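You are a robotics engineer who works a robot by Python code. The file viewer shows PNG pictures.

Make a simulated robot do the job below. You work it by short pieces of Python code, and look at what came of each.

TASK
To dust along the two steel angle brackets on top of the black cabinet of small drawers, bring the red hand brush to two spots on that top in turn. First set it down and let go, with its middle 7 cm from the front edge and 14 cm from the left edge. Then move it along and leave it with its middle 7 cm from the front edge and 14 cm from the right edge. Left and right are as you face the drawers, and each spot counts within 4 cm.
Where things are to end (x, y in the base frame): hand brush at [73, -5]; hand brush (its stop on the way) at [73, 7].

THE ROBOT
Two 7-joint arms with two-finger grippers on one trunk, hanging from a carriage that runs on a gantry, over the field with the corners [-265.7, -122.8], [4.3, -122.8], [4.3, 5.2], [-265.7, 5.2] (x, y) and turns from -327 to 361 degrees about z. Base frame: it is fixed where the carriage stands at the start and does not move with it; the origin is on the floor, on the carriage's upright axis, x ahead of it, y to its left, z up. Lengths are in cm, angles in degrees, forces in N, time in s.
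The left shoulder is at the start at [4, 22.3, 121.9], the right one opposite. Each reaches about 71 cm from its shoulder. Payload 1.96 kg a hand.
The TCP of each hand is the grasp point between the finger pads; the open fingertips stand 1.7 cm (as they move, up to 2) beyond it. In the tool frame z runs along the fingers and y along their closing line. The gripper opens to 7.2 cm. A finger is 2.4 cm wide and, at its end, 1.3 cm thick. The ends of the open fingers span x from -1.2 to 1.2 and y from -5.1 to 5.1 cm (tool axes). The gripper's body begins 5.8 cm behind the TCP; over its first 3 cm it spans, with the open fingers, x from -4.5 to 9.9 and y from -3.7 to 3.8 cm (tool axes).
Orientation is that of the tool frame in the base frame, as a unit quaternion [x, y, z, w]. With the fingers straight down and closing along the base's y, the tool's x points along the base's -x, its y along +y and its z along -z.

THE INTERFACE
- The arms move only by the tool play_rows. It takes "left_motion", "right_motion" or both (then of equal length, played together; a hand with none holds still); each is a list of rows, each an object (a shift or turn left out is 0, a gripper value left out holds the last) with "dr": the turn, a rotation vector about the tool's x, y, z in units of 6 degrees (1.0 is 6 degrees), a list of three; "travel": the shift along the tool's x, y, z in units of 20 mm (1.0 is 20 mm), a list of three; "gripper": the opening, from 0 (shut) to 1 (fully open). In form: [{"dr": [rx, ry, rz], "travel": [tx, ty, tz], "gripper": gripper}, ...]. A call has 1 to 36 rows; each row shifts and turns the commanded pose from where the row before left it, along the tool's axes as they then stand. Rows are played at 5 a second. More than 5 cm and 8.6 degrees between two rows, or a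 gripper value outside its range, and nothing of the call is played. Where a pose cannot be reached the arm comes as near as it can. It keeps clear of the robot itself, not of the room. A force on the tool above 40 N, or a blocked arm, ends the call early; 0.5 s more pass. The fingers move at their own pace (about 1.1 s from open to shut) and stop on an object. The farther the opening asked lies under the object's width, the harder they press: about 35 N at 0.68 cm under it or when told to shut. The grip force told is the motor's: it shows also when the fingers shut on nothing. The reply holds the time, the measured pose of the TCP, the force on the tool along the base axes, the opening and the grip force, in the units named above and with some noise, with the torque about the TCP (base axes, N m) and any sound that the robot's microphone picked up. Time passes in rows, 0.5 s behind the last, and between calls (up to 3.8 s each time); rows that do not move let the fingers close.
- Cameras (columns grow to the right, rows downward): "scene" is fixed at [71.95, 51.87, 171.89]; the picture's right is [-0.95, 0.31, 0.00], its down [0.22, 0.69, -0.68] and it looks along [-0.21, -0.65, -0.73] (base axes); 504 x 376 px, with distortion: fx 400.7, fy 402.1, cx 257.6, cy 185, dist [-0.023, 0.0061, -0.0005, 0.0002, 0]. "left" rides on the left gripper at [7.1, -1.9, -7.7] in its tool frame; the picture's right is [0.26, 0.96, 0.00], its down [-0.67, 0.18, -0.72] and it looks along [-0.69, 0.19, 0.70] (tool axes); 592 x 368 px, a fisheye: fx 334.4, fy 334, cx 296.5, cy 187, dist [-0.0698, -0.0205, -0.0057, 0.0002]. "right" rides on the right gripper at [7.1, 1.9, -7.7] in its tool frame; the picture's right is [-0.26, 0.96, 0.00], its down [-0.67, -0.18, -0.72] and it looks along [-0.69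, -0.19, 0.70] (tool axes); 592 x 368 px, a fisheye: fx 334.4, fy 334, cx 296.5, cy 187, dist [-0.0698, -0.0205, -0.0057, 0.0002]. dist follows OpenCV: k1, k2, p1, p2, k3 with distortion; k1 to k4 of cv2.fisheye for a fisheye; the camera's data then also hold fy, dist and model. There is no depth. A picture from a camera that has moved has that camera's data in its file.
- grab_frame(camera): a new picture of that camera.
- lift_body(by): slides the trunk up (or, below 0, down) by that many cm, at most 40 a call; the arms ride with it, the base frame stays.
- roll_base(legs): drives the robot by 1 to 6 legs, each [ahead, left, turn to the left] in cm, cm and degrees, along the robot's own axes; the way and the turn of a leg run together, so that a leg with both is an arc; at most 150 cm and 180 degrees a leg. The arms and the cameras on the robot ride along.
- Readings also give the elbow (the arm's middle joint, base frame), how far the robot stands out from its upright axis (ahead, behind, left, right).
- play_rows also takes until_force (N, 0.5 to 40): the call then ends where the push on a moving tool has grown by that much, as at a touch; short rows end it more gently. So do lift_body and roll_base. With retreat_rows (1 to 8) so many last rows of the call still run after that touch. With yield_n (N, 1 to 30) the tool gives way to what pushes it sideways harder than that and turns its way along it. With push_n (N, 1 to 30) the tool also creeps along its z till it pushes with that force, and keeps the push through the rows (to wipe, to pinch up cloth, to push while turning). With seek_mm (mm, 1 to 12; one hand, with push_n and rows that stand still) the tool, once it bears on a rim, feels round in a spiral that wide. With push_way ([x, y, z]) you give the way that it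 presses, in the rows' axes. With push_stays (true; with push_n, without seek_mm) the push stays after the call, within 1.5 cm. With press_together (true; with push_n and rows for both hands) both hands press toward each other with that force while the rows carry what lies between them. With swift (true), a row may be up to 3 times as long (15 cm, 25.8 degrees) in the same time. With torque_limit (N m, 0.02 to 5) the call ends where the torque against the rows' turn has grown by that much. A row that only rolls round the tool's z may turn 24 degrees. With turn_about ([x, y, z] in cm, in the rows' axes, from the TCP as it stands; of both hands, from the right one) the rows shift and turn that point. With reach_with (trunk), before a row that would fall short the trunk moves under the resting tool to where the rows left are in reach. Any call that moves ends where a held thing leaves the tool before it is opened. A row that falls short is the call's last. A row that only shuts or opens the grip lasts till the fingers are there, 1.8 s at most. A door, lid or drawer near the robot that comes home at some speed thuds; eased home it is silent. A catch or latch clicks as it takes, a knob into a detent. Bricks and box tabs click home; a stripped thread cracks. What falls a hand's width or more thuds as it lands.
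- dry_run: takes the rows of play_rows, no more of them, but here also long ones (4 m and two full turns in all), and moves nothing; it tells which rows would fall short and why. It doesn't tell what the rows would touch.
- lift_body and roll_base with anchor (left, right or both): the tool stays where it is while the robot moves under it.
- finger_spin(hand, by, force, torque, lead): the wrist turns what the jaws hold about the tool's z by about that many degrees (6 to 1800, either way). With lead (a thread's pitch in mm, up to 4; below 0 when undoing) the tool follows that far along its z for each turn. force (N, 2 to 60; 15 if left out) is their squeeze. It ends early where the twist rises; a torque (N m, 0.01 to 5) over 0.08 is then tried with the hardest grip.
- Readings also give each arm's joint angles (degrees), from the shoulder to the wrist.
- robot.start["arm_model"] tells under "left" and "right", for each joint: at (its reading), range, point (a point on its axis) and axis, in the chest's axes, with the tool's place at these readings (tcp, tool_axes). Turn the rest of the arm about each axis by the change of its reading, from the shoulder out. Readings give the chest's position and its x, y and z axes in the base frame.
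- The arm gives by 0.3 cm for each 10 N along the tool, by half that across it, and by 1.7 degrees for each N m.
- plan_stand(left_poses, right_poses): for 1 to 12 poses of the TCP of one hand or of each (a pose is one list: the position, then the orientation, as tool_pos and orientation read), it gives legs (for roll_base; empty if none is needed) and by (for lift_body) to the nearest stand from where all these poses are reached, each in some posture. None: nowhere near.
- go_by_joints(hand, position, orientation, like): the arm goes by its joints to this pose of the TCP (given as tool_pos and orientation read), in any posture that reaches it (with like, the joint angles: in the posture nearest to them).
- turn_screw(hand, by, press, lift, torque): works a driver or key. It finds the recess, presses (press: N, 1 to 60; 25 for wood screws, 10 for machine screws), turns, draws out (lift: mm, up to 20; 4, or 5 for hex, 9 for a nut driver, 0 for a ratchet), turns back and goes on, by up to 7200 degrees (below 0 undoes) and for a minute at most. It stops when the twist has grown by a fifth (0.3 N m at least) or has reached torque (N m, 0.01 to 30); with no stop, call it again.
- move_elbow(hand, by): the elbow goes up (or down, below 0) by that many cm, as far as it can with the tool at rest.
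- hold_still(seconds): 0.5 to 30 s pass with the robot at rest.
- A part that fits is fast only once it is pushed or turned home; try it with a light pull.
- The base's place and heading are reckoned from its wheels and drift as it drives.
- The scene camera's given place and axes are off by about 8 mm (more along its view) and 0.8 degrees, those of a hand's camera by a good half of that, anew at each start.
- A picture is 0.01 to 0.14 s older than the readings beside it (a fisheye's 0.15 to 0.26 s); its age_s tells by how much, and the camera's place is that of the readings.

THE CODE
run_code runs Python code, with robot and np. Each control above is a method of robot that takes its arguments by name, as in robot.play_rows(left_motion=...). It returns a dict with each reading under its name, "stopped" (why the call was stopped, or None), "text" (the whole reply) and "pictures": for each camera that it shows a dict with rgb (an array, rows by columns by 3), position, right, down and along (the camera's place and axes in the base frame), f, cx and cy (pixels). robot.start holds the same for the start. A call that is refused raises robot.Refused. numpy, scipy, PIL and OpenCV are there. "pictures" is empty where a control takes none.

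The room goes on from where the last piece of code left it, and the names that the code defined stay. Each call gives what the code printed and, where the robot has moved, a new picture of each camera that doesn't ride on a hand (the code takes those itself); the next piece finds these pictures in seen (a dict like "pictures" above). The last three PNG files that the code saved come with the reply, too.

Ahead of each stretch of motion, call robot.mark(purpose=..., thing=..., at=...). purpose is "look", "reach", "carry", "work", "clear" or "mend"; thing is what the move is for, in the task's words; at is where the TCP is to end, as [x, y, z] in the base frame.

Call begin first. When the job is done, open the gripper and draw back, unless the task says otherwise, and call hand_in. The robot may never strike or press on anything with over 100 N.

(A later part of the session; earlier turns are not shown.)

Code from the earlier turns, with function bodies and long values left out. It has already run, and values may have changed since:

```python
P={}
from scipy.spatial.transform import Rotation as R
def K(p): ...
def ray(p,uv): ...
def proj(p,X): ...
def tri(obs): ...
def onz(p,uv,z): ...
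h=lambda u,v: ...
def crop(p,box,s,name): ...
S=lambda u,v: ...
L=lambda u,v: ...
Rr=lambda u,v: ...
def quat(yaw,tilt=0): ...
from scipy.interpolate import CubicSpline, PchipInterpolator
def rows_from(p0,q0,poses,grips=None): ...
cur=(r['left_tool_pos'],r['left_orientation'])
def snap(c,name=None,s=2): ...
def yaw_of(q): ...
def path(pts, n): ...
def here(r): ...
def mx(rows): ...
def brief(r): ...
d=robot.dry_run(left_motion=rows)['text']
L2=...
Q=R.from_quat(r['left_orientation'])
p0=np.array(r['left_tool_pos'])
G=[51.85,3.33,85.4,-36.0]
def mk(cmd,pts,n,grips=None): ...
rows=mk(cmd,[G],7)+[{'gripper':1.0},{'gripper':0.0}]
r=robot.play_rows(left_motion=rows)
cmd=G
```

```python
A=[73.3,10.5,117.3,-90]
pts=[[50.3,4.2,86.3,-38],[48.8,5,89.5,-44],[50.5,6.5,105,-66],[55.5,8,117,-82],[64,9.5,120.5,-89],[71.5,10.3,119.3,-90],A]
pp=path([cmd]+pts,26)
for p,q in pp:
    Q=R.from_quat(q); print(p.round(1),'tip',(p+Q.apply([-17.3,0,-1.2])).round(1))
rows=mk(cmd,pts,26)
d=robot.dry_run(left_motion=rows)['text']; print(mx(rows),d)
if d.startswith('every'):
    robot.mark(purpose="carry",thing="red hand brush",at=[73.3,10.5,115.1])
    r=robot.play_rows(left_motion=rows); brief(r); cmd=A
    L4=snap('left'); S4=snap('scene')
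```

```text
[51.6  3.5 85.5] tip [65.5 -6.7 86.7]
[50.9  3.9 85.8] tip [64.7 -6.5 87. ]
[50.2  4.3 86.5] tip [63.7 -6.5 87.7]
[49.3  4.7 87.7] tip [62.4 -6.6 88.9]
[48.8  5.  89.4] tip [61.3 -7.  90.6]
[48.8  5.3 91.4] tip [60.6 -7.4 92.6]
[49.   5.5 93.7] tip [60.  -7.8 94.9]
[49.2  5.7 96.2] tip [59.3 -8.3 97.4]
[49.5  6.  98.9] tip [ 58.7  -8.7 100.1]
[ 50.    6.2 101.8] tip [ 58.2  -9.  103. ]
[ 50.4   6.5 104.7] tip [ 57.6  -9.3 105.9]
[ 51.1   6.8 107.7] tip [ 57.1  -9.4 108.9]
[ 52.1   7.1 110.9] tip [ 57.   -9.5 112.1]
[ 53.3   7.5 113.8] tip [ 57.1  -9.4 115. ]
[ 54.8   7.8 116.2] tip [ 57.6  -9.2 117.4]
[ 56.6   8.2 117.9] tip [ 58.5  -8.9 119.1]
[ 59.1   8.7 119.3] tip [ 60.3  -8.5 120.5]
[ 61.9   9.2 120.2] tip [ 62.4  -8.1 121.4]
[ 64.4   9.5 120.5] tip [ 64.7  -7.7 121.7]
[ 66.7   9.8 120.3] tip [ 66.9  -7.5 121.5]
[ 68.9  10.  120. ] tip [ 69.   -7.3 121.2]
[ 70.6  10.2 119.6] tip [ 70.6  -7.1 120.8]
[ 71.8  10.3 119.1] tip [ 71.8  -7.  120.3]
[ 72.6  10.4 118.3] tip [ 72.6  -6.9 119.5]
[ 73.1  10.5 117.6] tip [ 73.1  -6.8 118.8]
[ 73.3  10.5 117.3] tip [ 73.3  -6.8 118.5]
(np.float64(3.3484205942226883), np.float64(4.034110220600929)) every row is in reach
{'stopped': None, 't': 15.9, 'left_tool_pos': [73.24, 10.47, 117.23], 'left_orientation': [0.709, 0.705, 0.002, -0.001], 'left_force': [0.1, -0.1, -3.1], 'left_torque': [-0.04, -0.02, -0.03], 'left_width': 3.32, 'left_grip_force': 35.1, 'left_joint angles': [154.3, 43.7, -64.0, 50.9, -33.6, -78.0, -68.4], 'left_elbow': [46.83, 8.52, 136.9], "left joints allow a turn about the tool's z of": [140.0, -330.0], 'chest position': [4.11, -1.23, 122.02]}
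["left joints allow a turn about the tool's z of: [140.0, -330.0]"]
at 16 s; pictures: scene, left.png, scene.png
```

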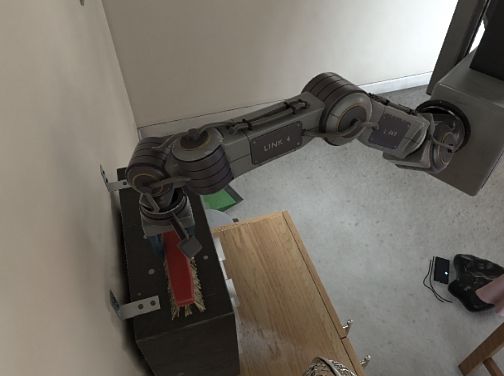

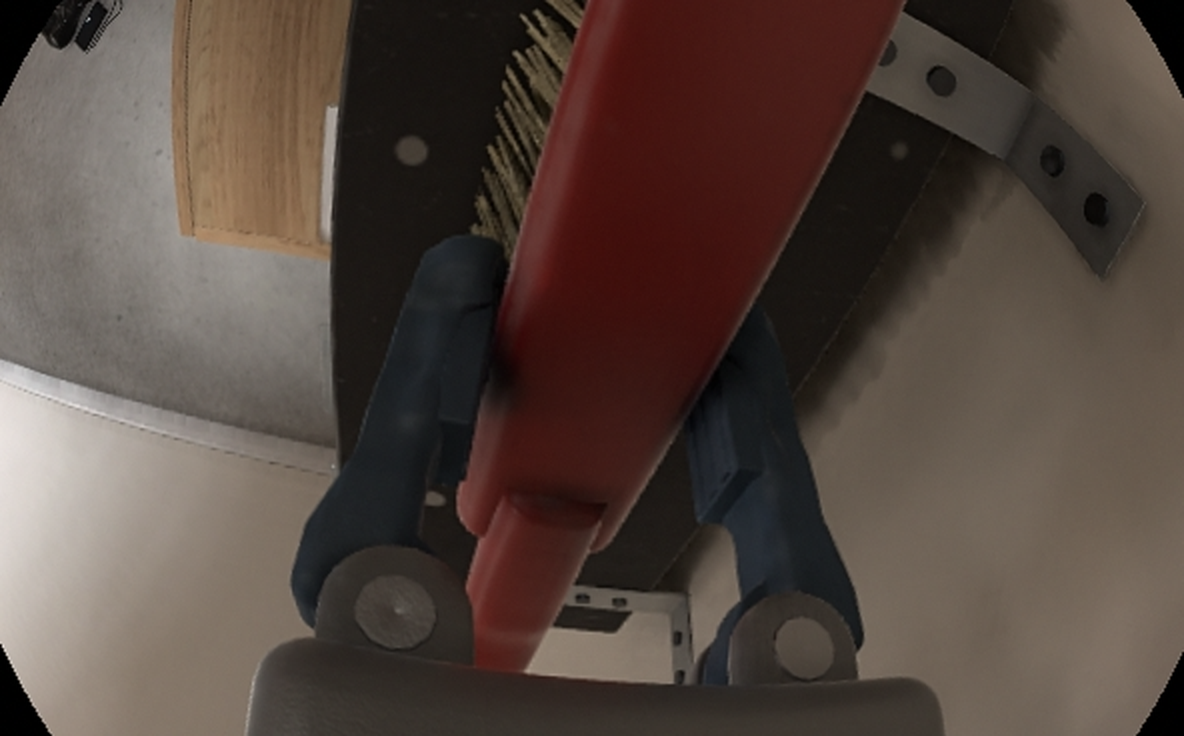

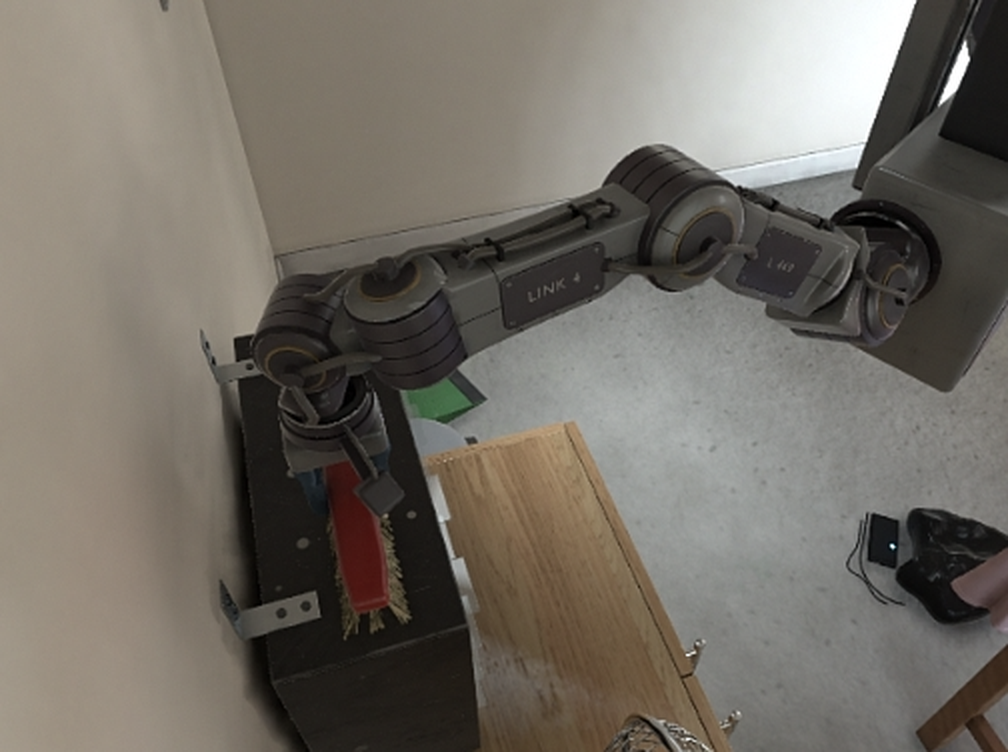

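```python
print('front edge',[onz(L4,h(*u),109.7) for u in [(350,20),(333,250),(337,450)]],'back edge',[onz(L4,h(*u),109.7) for u in [(950,135),(800,395)]])
rows=[{'travel':[0,0,0.2]}]*3+[{'travel':[0,0,0.08]}]*14
r=robot.play_rows(left_motion=rows,until_force=3.0); brief(r)
L5=snap('left'); S5=snap('scene')
```

```text
front edge [array([ 66.49,  12.61, 109.7 ]), array([ 66.56,   5.39, 109.7 ]), array([ 66.53,  -4.51, 109.7 ])] back edge [array([ 82.44,  14.03, 109.7 ]), array([ 82.65,   3.18, 109.7 ])]
{'stopped': "stopped in row 10 (left hand): the force on the tool changed by as much as was asked; the commanded pose now lies on the row's line, as far along as the tool got", 't': 18.3, 'left_tool_pos': [73.44, 10.56, 115.42], 'left_orientation': [0.708, 0.706, 0.0, 0.0], 'left_force': [0.4, -0.1, -2.2], 'left_torque': [-0.05, 0.05, 0.02], 'left_width': 3.32, 'left_grip_force': 34.7, 'left_joint angles': [152.4, 44.3, -64.4, 52.8, -34.1, -74.6, -68.5], 'left_elbow': [47.09, 8.62, 136.29], "left joints allow a turn about the tool's z of": [140.0, -330.0], 'chest position': [4.12, -1.23, 122.01]}
["left joints allow a turn about the tool's z of: [140.0, -330.0]", "stopped in row 10 (left hand): the force on the tool changed by as much as was asked; the commanded pose now lies on the row's line, as far along as the tool got"]
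at 18 s; pictures: scene, left.png, scene.png
```

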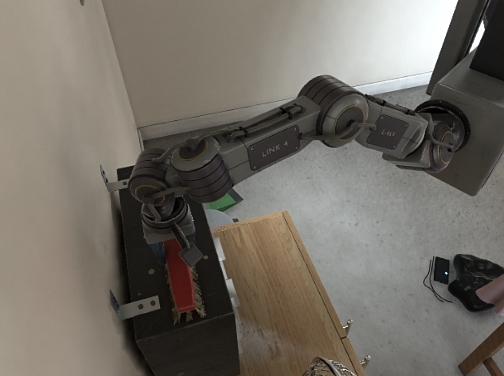

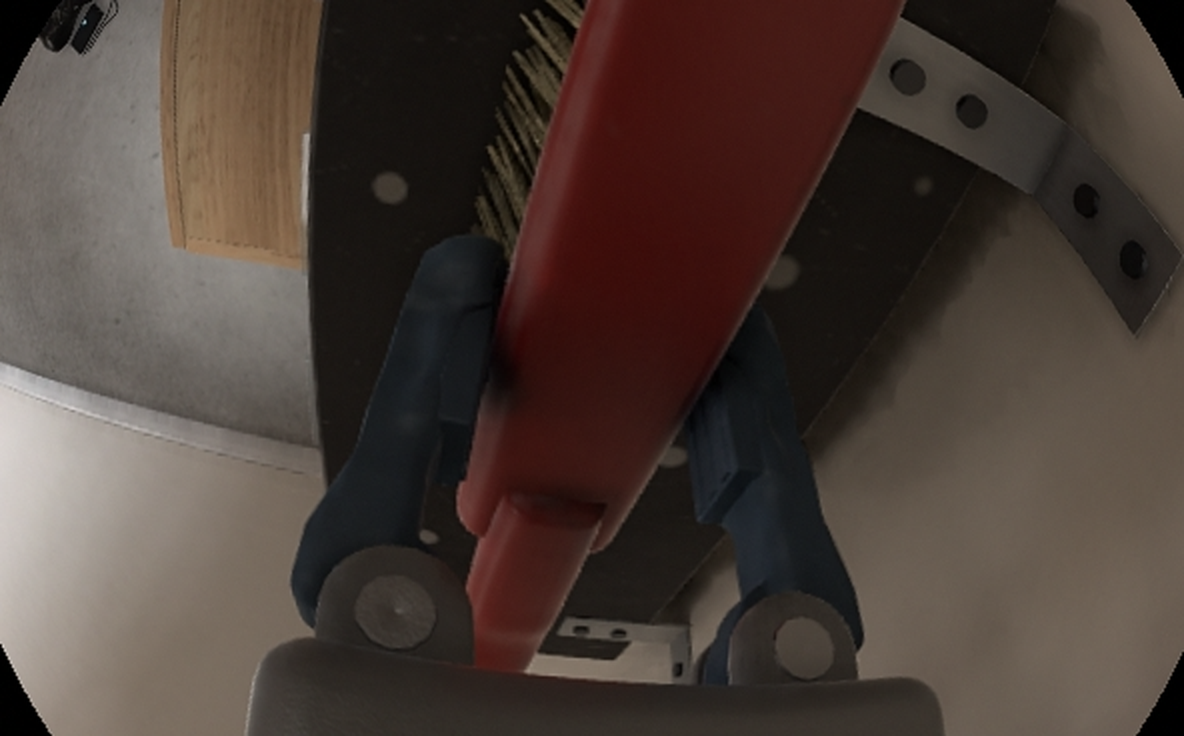

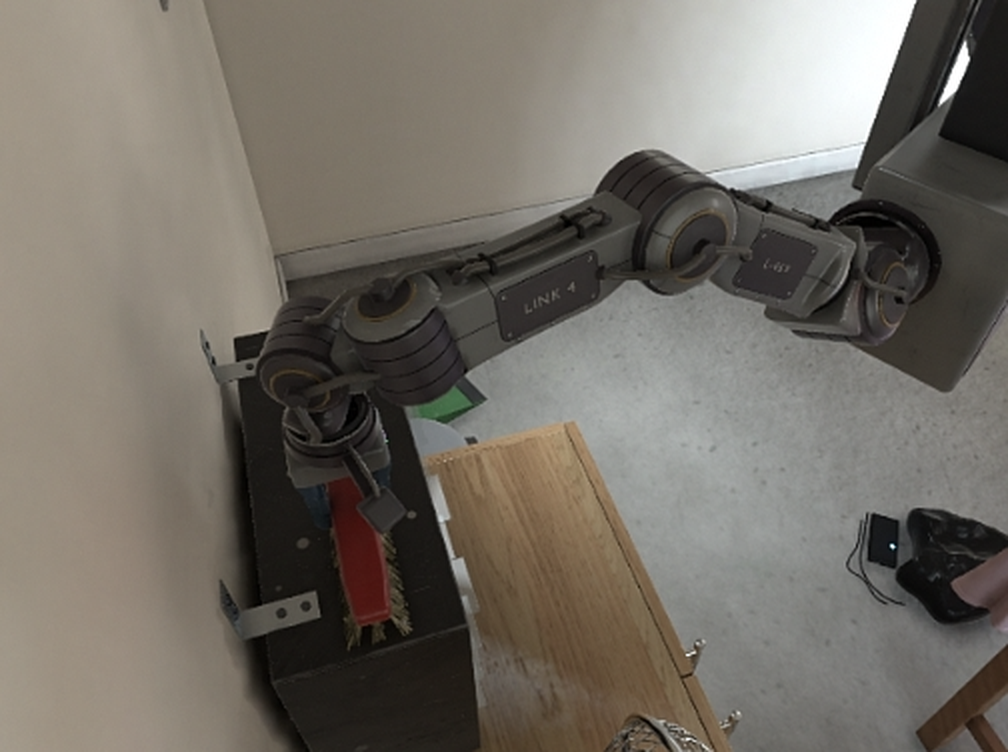

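```python
robot.mark(purpose="clear",thing="red hand brush",at=[73.4,10.55,119.3])
rows=[{'travel':[0,0,0.05]},{'gripper':0.55},{'gripper':0.9}]+[{'travel':[0,0,-t]} for t in (0.3,0.7,0.7,0.3)]+[{}]*3
r=robot.play_rows(left_motion=rows); brief(r)
L6=snap('left'); S6=snap('scene')
```

```text
{'stopped': None, 't': 21.2, 'left_tool_pos': [73.49, 10.53, 119.41], 'left_orientation': [0.708, 0.706, 0.0, 0.0], 'left_force': [0.5, 0.5, 0.4], 'left_mean force': [-0.21, 0.32, 0.48], 'left_torque': [-0.04, 0.01, -0.03], 'left_width': 6.53, 'left_grip_force': 0.0, 'left_joint angles': [156.0, 44.4, -62.5, 46.7, -32.0, -83.0, -68.8], 'left_elbow': [46.59, 9.34, 136.8], "left joints allow a turn about the tool's z of": [130.0, -320.0], 'chest position': [4.13, -1.22, 122.02]}
["left joints allow a turn about the tool's z of: [130.0, -320.0]"]
at 21 s; pictures: scene, left.png, scene.png
```

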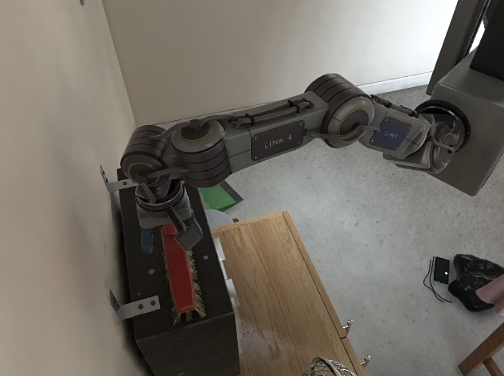

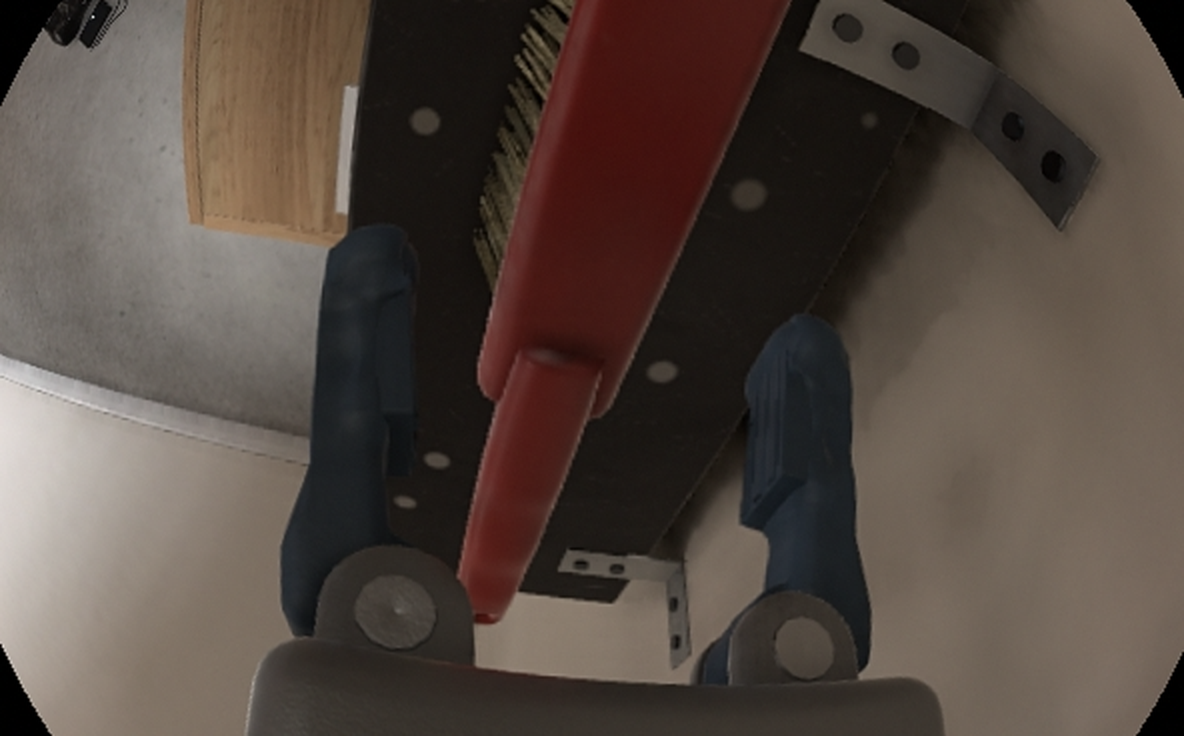

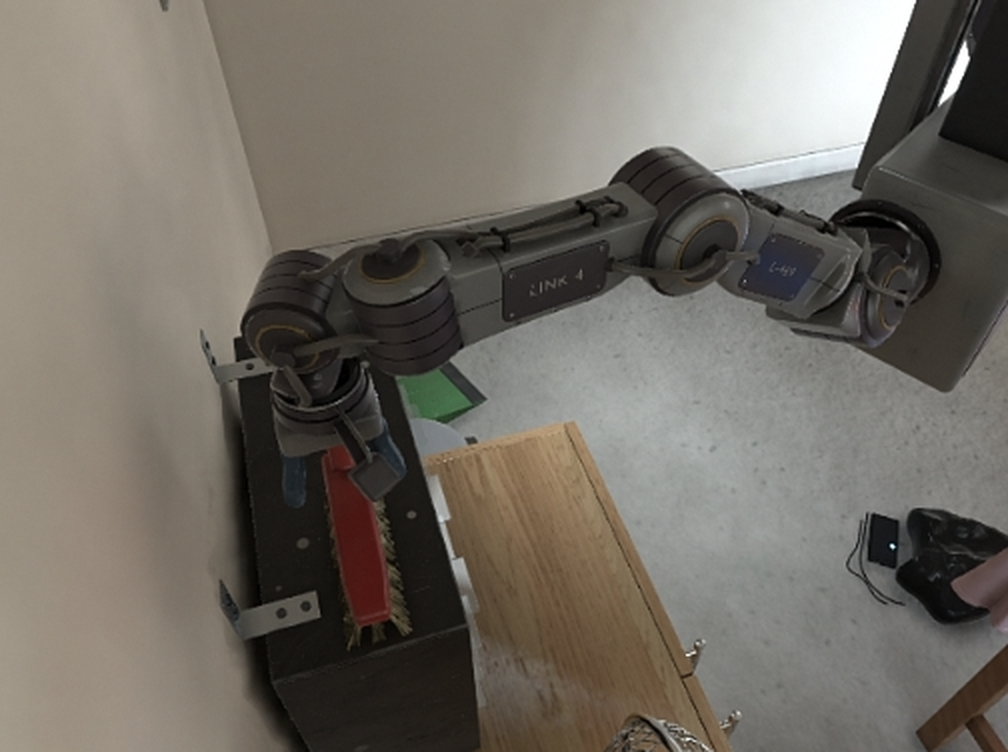

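```python
print('handle start',onz(L6,h(557,357),116.5),tri([(L6,h(557,357)),(S6,h(340,470))]))
print('head end',onz(S6,h(373,620),116.0),'tip',onz(L6,h(482,620),116.5))
print('left edge',onz(S6,h(468,625),109.7),onz(S6,h(274,682),109.7),'right edge',onz(L6,h(612,602),109.7))
c0=[73.47,10.55,119.4,-90]
B=[73.3,-1.5,116.0,-90]
down=mk(c0,[[73.45,10.55,115.3,-90]],4)
along=mk([73.45,10.55,115.3,-90],[[73.45,10.0,116.4,-90],[73.4,4.5,117.0,-90],[73.3,-1.0,116.6,-90],B],9)
print(robot.dry_run(left_motion=down+along)['text'])
for p,q in path([[73.45,10.55,115.3,-90],[73.45,10.0,116.4,-90],[73.4,4.5,117.0,-90],[73.3,-1.0,116.6,-90],B],9): print(p.round(2))
```

```text
handle start [ 73.28   7.38 116.5 ] (array([ 73.31,   9.67, 118.3 ]), [0.58, 0.58])
head end [ 73.7   22.78 116.  ] tip [ 73.55  -8.   116.5 ]
left edge [ 66.54  22.32 109.7 ] [ 82.31  22.25 109.7 ] right edge [ 82.36 -18.73 109.7 ]
every row is in reach
[ 73.45  10.35 115.88]
[ 73.45   9.67 116.51]
[ 73.44   8.13 116.8 ]
[ 73.42   5.88 116.97]
[ 73.39   3.65 116.99]
[ 73.34   1.48 116.91]
[ 73.31  -0.21 116.74]
[ 73.3   -1.18 116.48]
[ 73.3  -1.5 116. ]
at 21 s; pictures: scene
```

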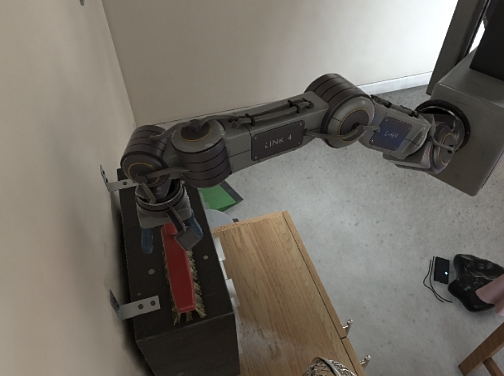

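```python
robot.mark(purpose="reach",thing="red hand brush",at=[73.45,10.55,115.3])
r=robot.play_rows(left_motion=down+[{},{'gripper':0.0}]); brief(r)
if r['stopped'] is None and 3.0<r['left_width']<3.6:
    robot.mark(purpose="carry",thing="red hand brush",at=[73.3,-1.5,115.3])
    r=robot.play_rows(left_motion=along); brief(r)
    if r['stopped'] is None:
        r=robot.play_rows(left_motion=[{'travel':[0,0,0.08]}]*7,until_force=3.0); brief(r)
L7=snap('left'); S7=snap('scene')
```

```text
{'stopped': None, 't': 23.6, 'left_tool_pos': [73.14, 10.69, 115.26], 'left_orientation': [0.708, 0.706, 0.0, 0.0], 'left_force': [0.9, -0.6, 0.5], 'left_mean force': [-0.02, -0.23, -0.09], 'left_torque': [-0.02, 0.03, 0.02], 'left_width': 3.29, 'left_grip_force': 35.1, 'left_joint angles': [152.4, 44.0, -64.7, 53.4, -34.3, -74.1, -68.5], 'left_elbow': [47.21, 8.41, 136.52], "left joints allow a turn about the tool's z of": [140.0, -330.0], 'chest position': [4.13, -1.22, 122.02]}
["left joints allow a turn about the tool's z of: [140.0, -330.0]"]
{'stopped': None, 't': 25.9, 'left_tool_pos': [73.11, -1.55, 115.97], 'left_orientation': [0.708, 0.706, 0.0, 0.0], 'left_force': [0.3, -0.4, -3.0], 'left_torque': [0.0, 0.0, 0.02], 'left_width': 3.29, 'left_grip_force': 35.1, 'left_joint angles': [142.7, 36.8, -46.5, 51.8, -28.5, -76.5, -58.4], 'left_elbow': [46.85, 3.4, 136.72], "left joints allow a turn about the tool's z of": [150.0, -310.0], 'chest position': [4.11, -1.22, 122.02]}
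["left joints allow a turn about the tool's z of: [150.0, -310.0]"]
{'stopped': "stopped in row 7 (left hand): the force on the tool changed by as much as was asked; the commanded pose now lies on the row's line, as far along as the tool got", 't': 27.8, 'left_tool_pos': [73.24, -1.62, 115.18], 'left_orientation': [0.708, 0.706, 0.0, -0.001], 'left_force': [-0.2, 0.4, -1.9], 'left_torque': [-0.06, -0.03, 0.02], 'left_width': 3.29, 'left_grip_force': 34.7, 'left_joint angles': [142.0, 36.8, -46.6, 52.5, -28.6, -75.3, -58.4], 'left_elbow': [46.88, 3.08, 136.33], "left joints allow a turn about the tool's z of": [150.0, -310.0], 'chest position': [4.12, -1.23, 122.01]}
["left joints allow a turn about the tool's z of: [150.0, -310.0]", "stopped in row 7 (left hand): the force on the tool changed by as much as was asked; the commanded pose now lies on the row's line, as far along as the tool got"]
at 28 s; pictures: scene, left.png, scene.png
```

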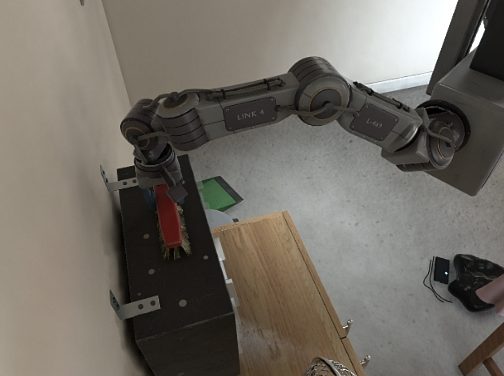

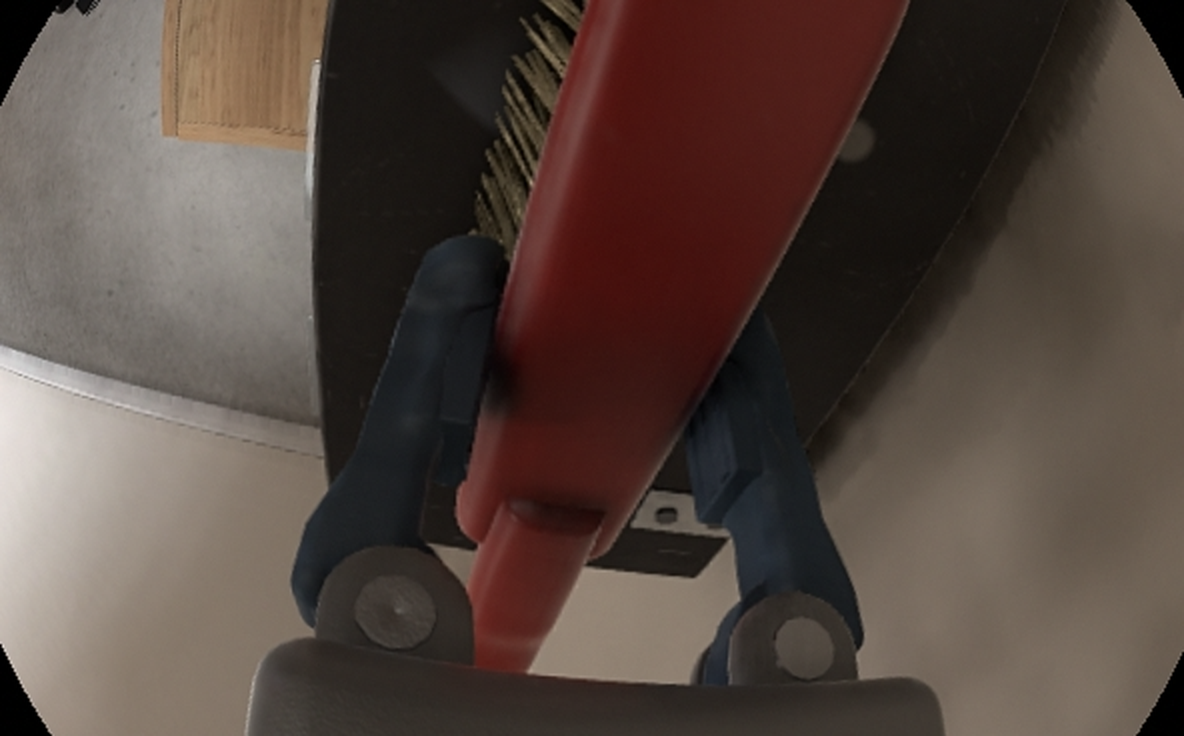

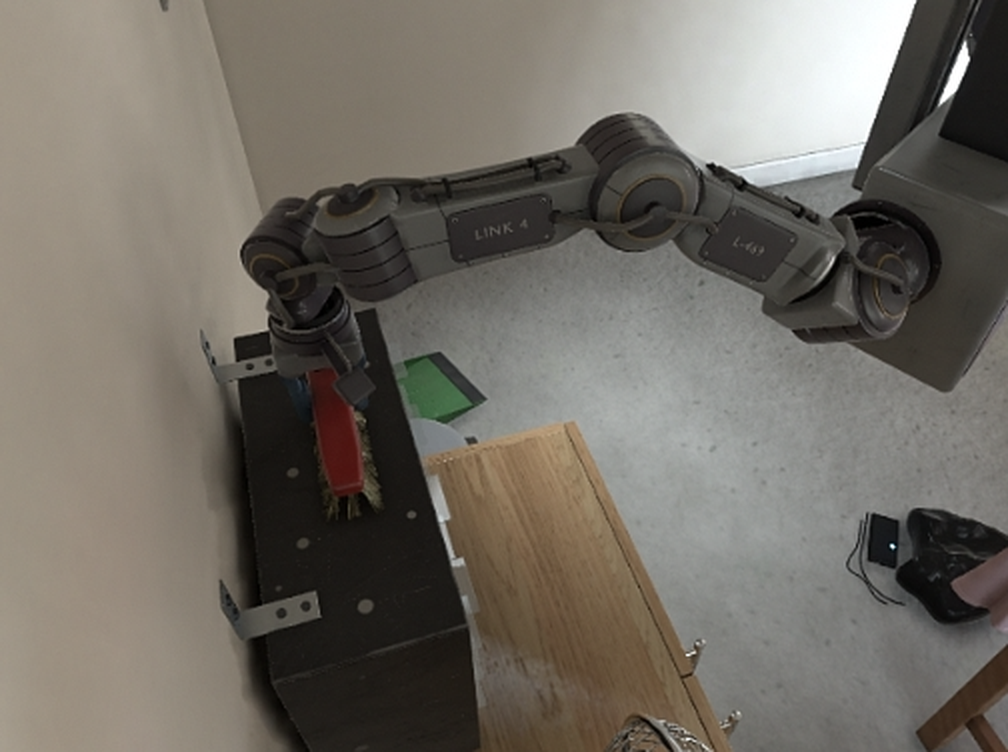

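```python
c0=[73.24,-1.62,115.1,-90]
back=mk(c0,[[73.2,-1.6,119.3,-90],[70,-1.6,123.5,-90],[58,-1.6,129,-90]],10)
rows=[{'travel':[0,0,0.04]},{'gripper':0.55},{'gripper':1.0}]+back
d=robot.dry_run(left_motion=rows)['text']; print(mx(back),d)
if d.startswith('every'):
    robot.mark(purpose="clear",thing="red hand brush",at=[58,-1.6,129])
    r=robot.play_rows(left_motion=rows); brief(r)
    L8=snap('left'); S8=snap('scene')
```

```text
(np.float64(3.1874829355464587), np.float64(0.0)) every row is in reach
{'stopped': None, 't': 31.7, 'left_tool_pos': [57.87, -1.5, 129.03], 'left_orientation': [0.708, 0.707, 0.001, 0.001], 'left_force': [0.0, 0.1, -0.8], 'left_torque': [0.0, 0.0, 0.01], 'left_width': 7.15, 'left_grip_force': 0.1, 'left_joint angles': [169.5, 5.0, -60.1, 87.0, -44.5, -80.7, -45.8], 'left_elbow': [32.4, 3.36, 147.19], "left joints allow a turn about the tool's z of": [150.0, -220.0], 'chest position': [4.13, -1.23, 122.01]}
["left joints allow a turn about the tool's z of: [150.0, -220.0]"]
at 32 s; pictures: scene, left.png, scene.png
```

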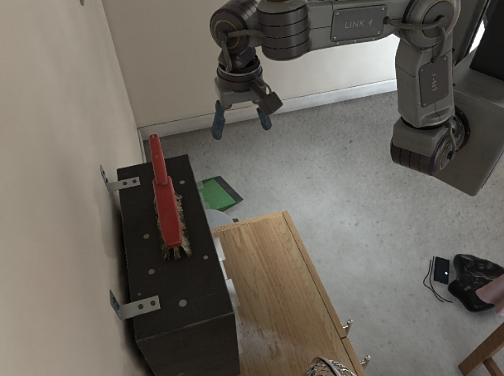

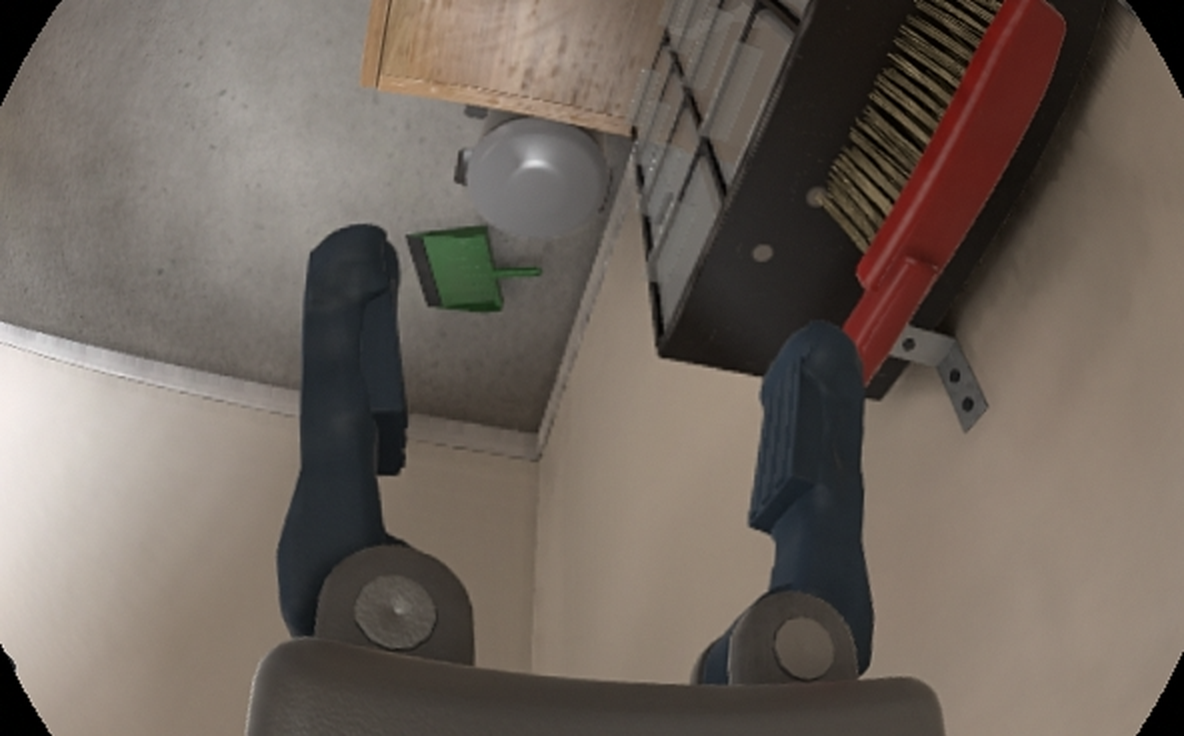

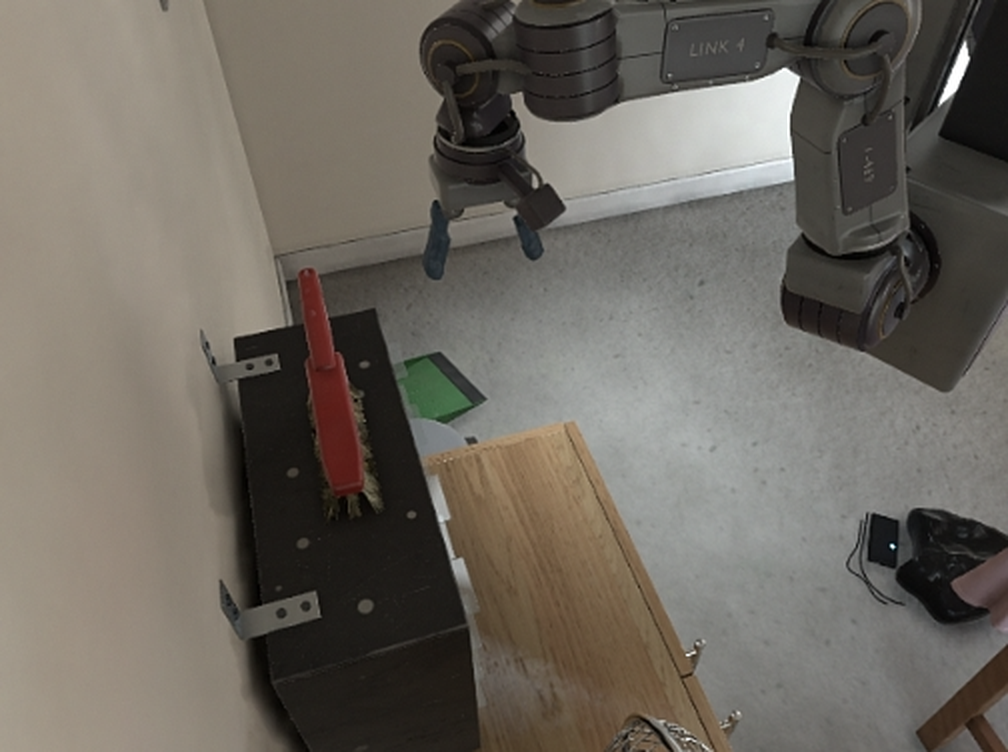

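```python
a=onz(S8,h(307,268),116.6);b=onz(S8,h(349,491),116.0);m=(a+b)/2
fr=onz(S8,h(375,309),109.7)
print(a,b,'middle',m,'from front',m[0]-fr[0],'from right',m[1]-fr[1])
print('neck',tri([(S8,h(324,367)),(L8,h(924,263))]),'corner',tri([(S8,h(375,309)),(L8,h(660,356))]))
```

```text
[ 72.78 -18.8  116.6 ] [ 73.42  10.79 116.  ] middle [ 73.1    -4.005 116.3  ] from front 6.659999999999997 from right 13.845
neck (array([ 73.32,  -4.86, 115.49]), [0.13, 0.13]) corner (array([ 66.44, -18.83, 109.1 ]), [0.22, 0.22])
at 32 s; pictures: none, as the robot has not moved
```

Request:
hand_in()

```text
Handed in.
```

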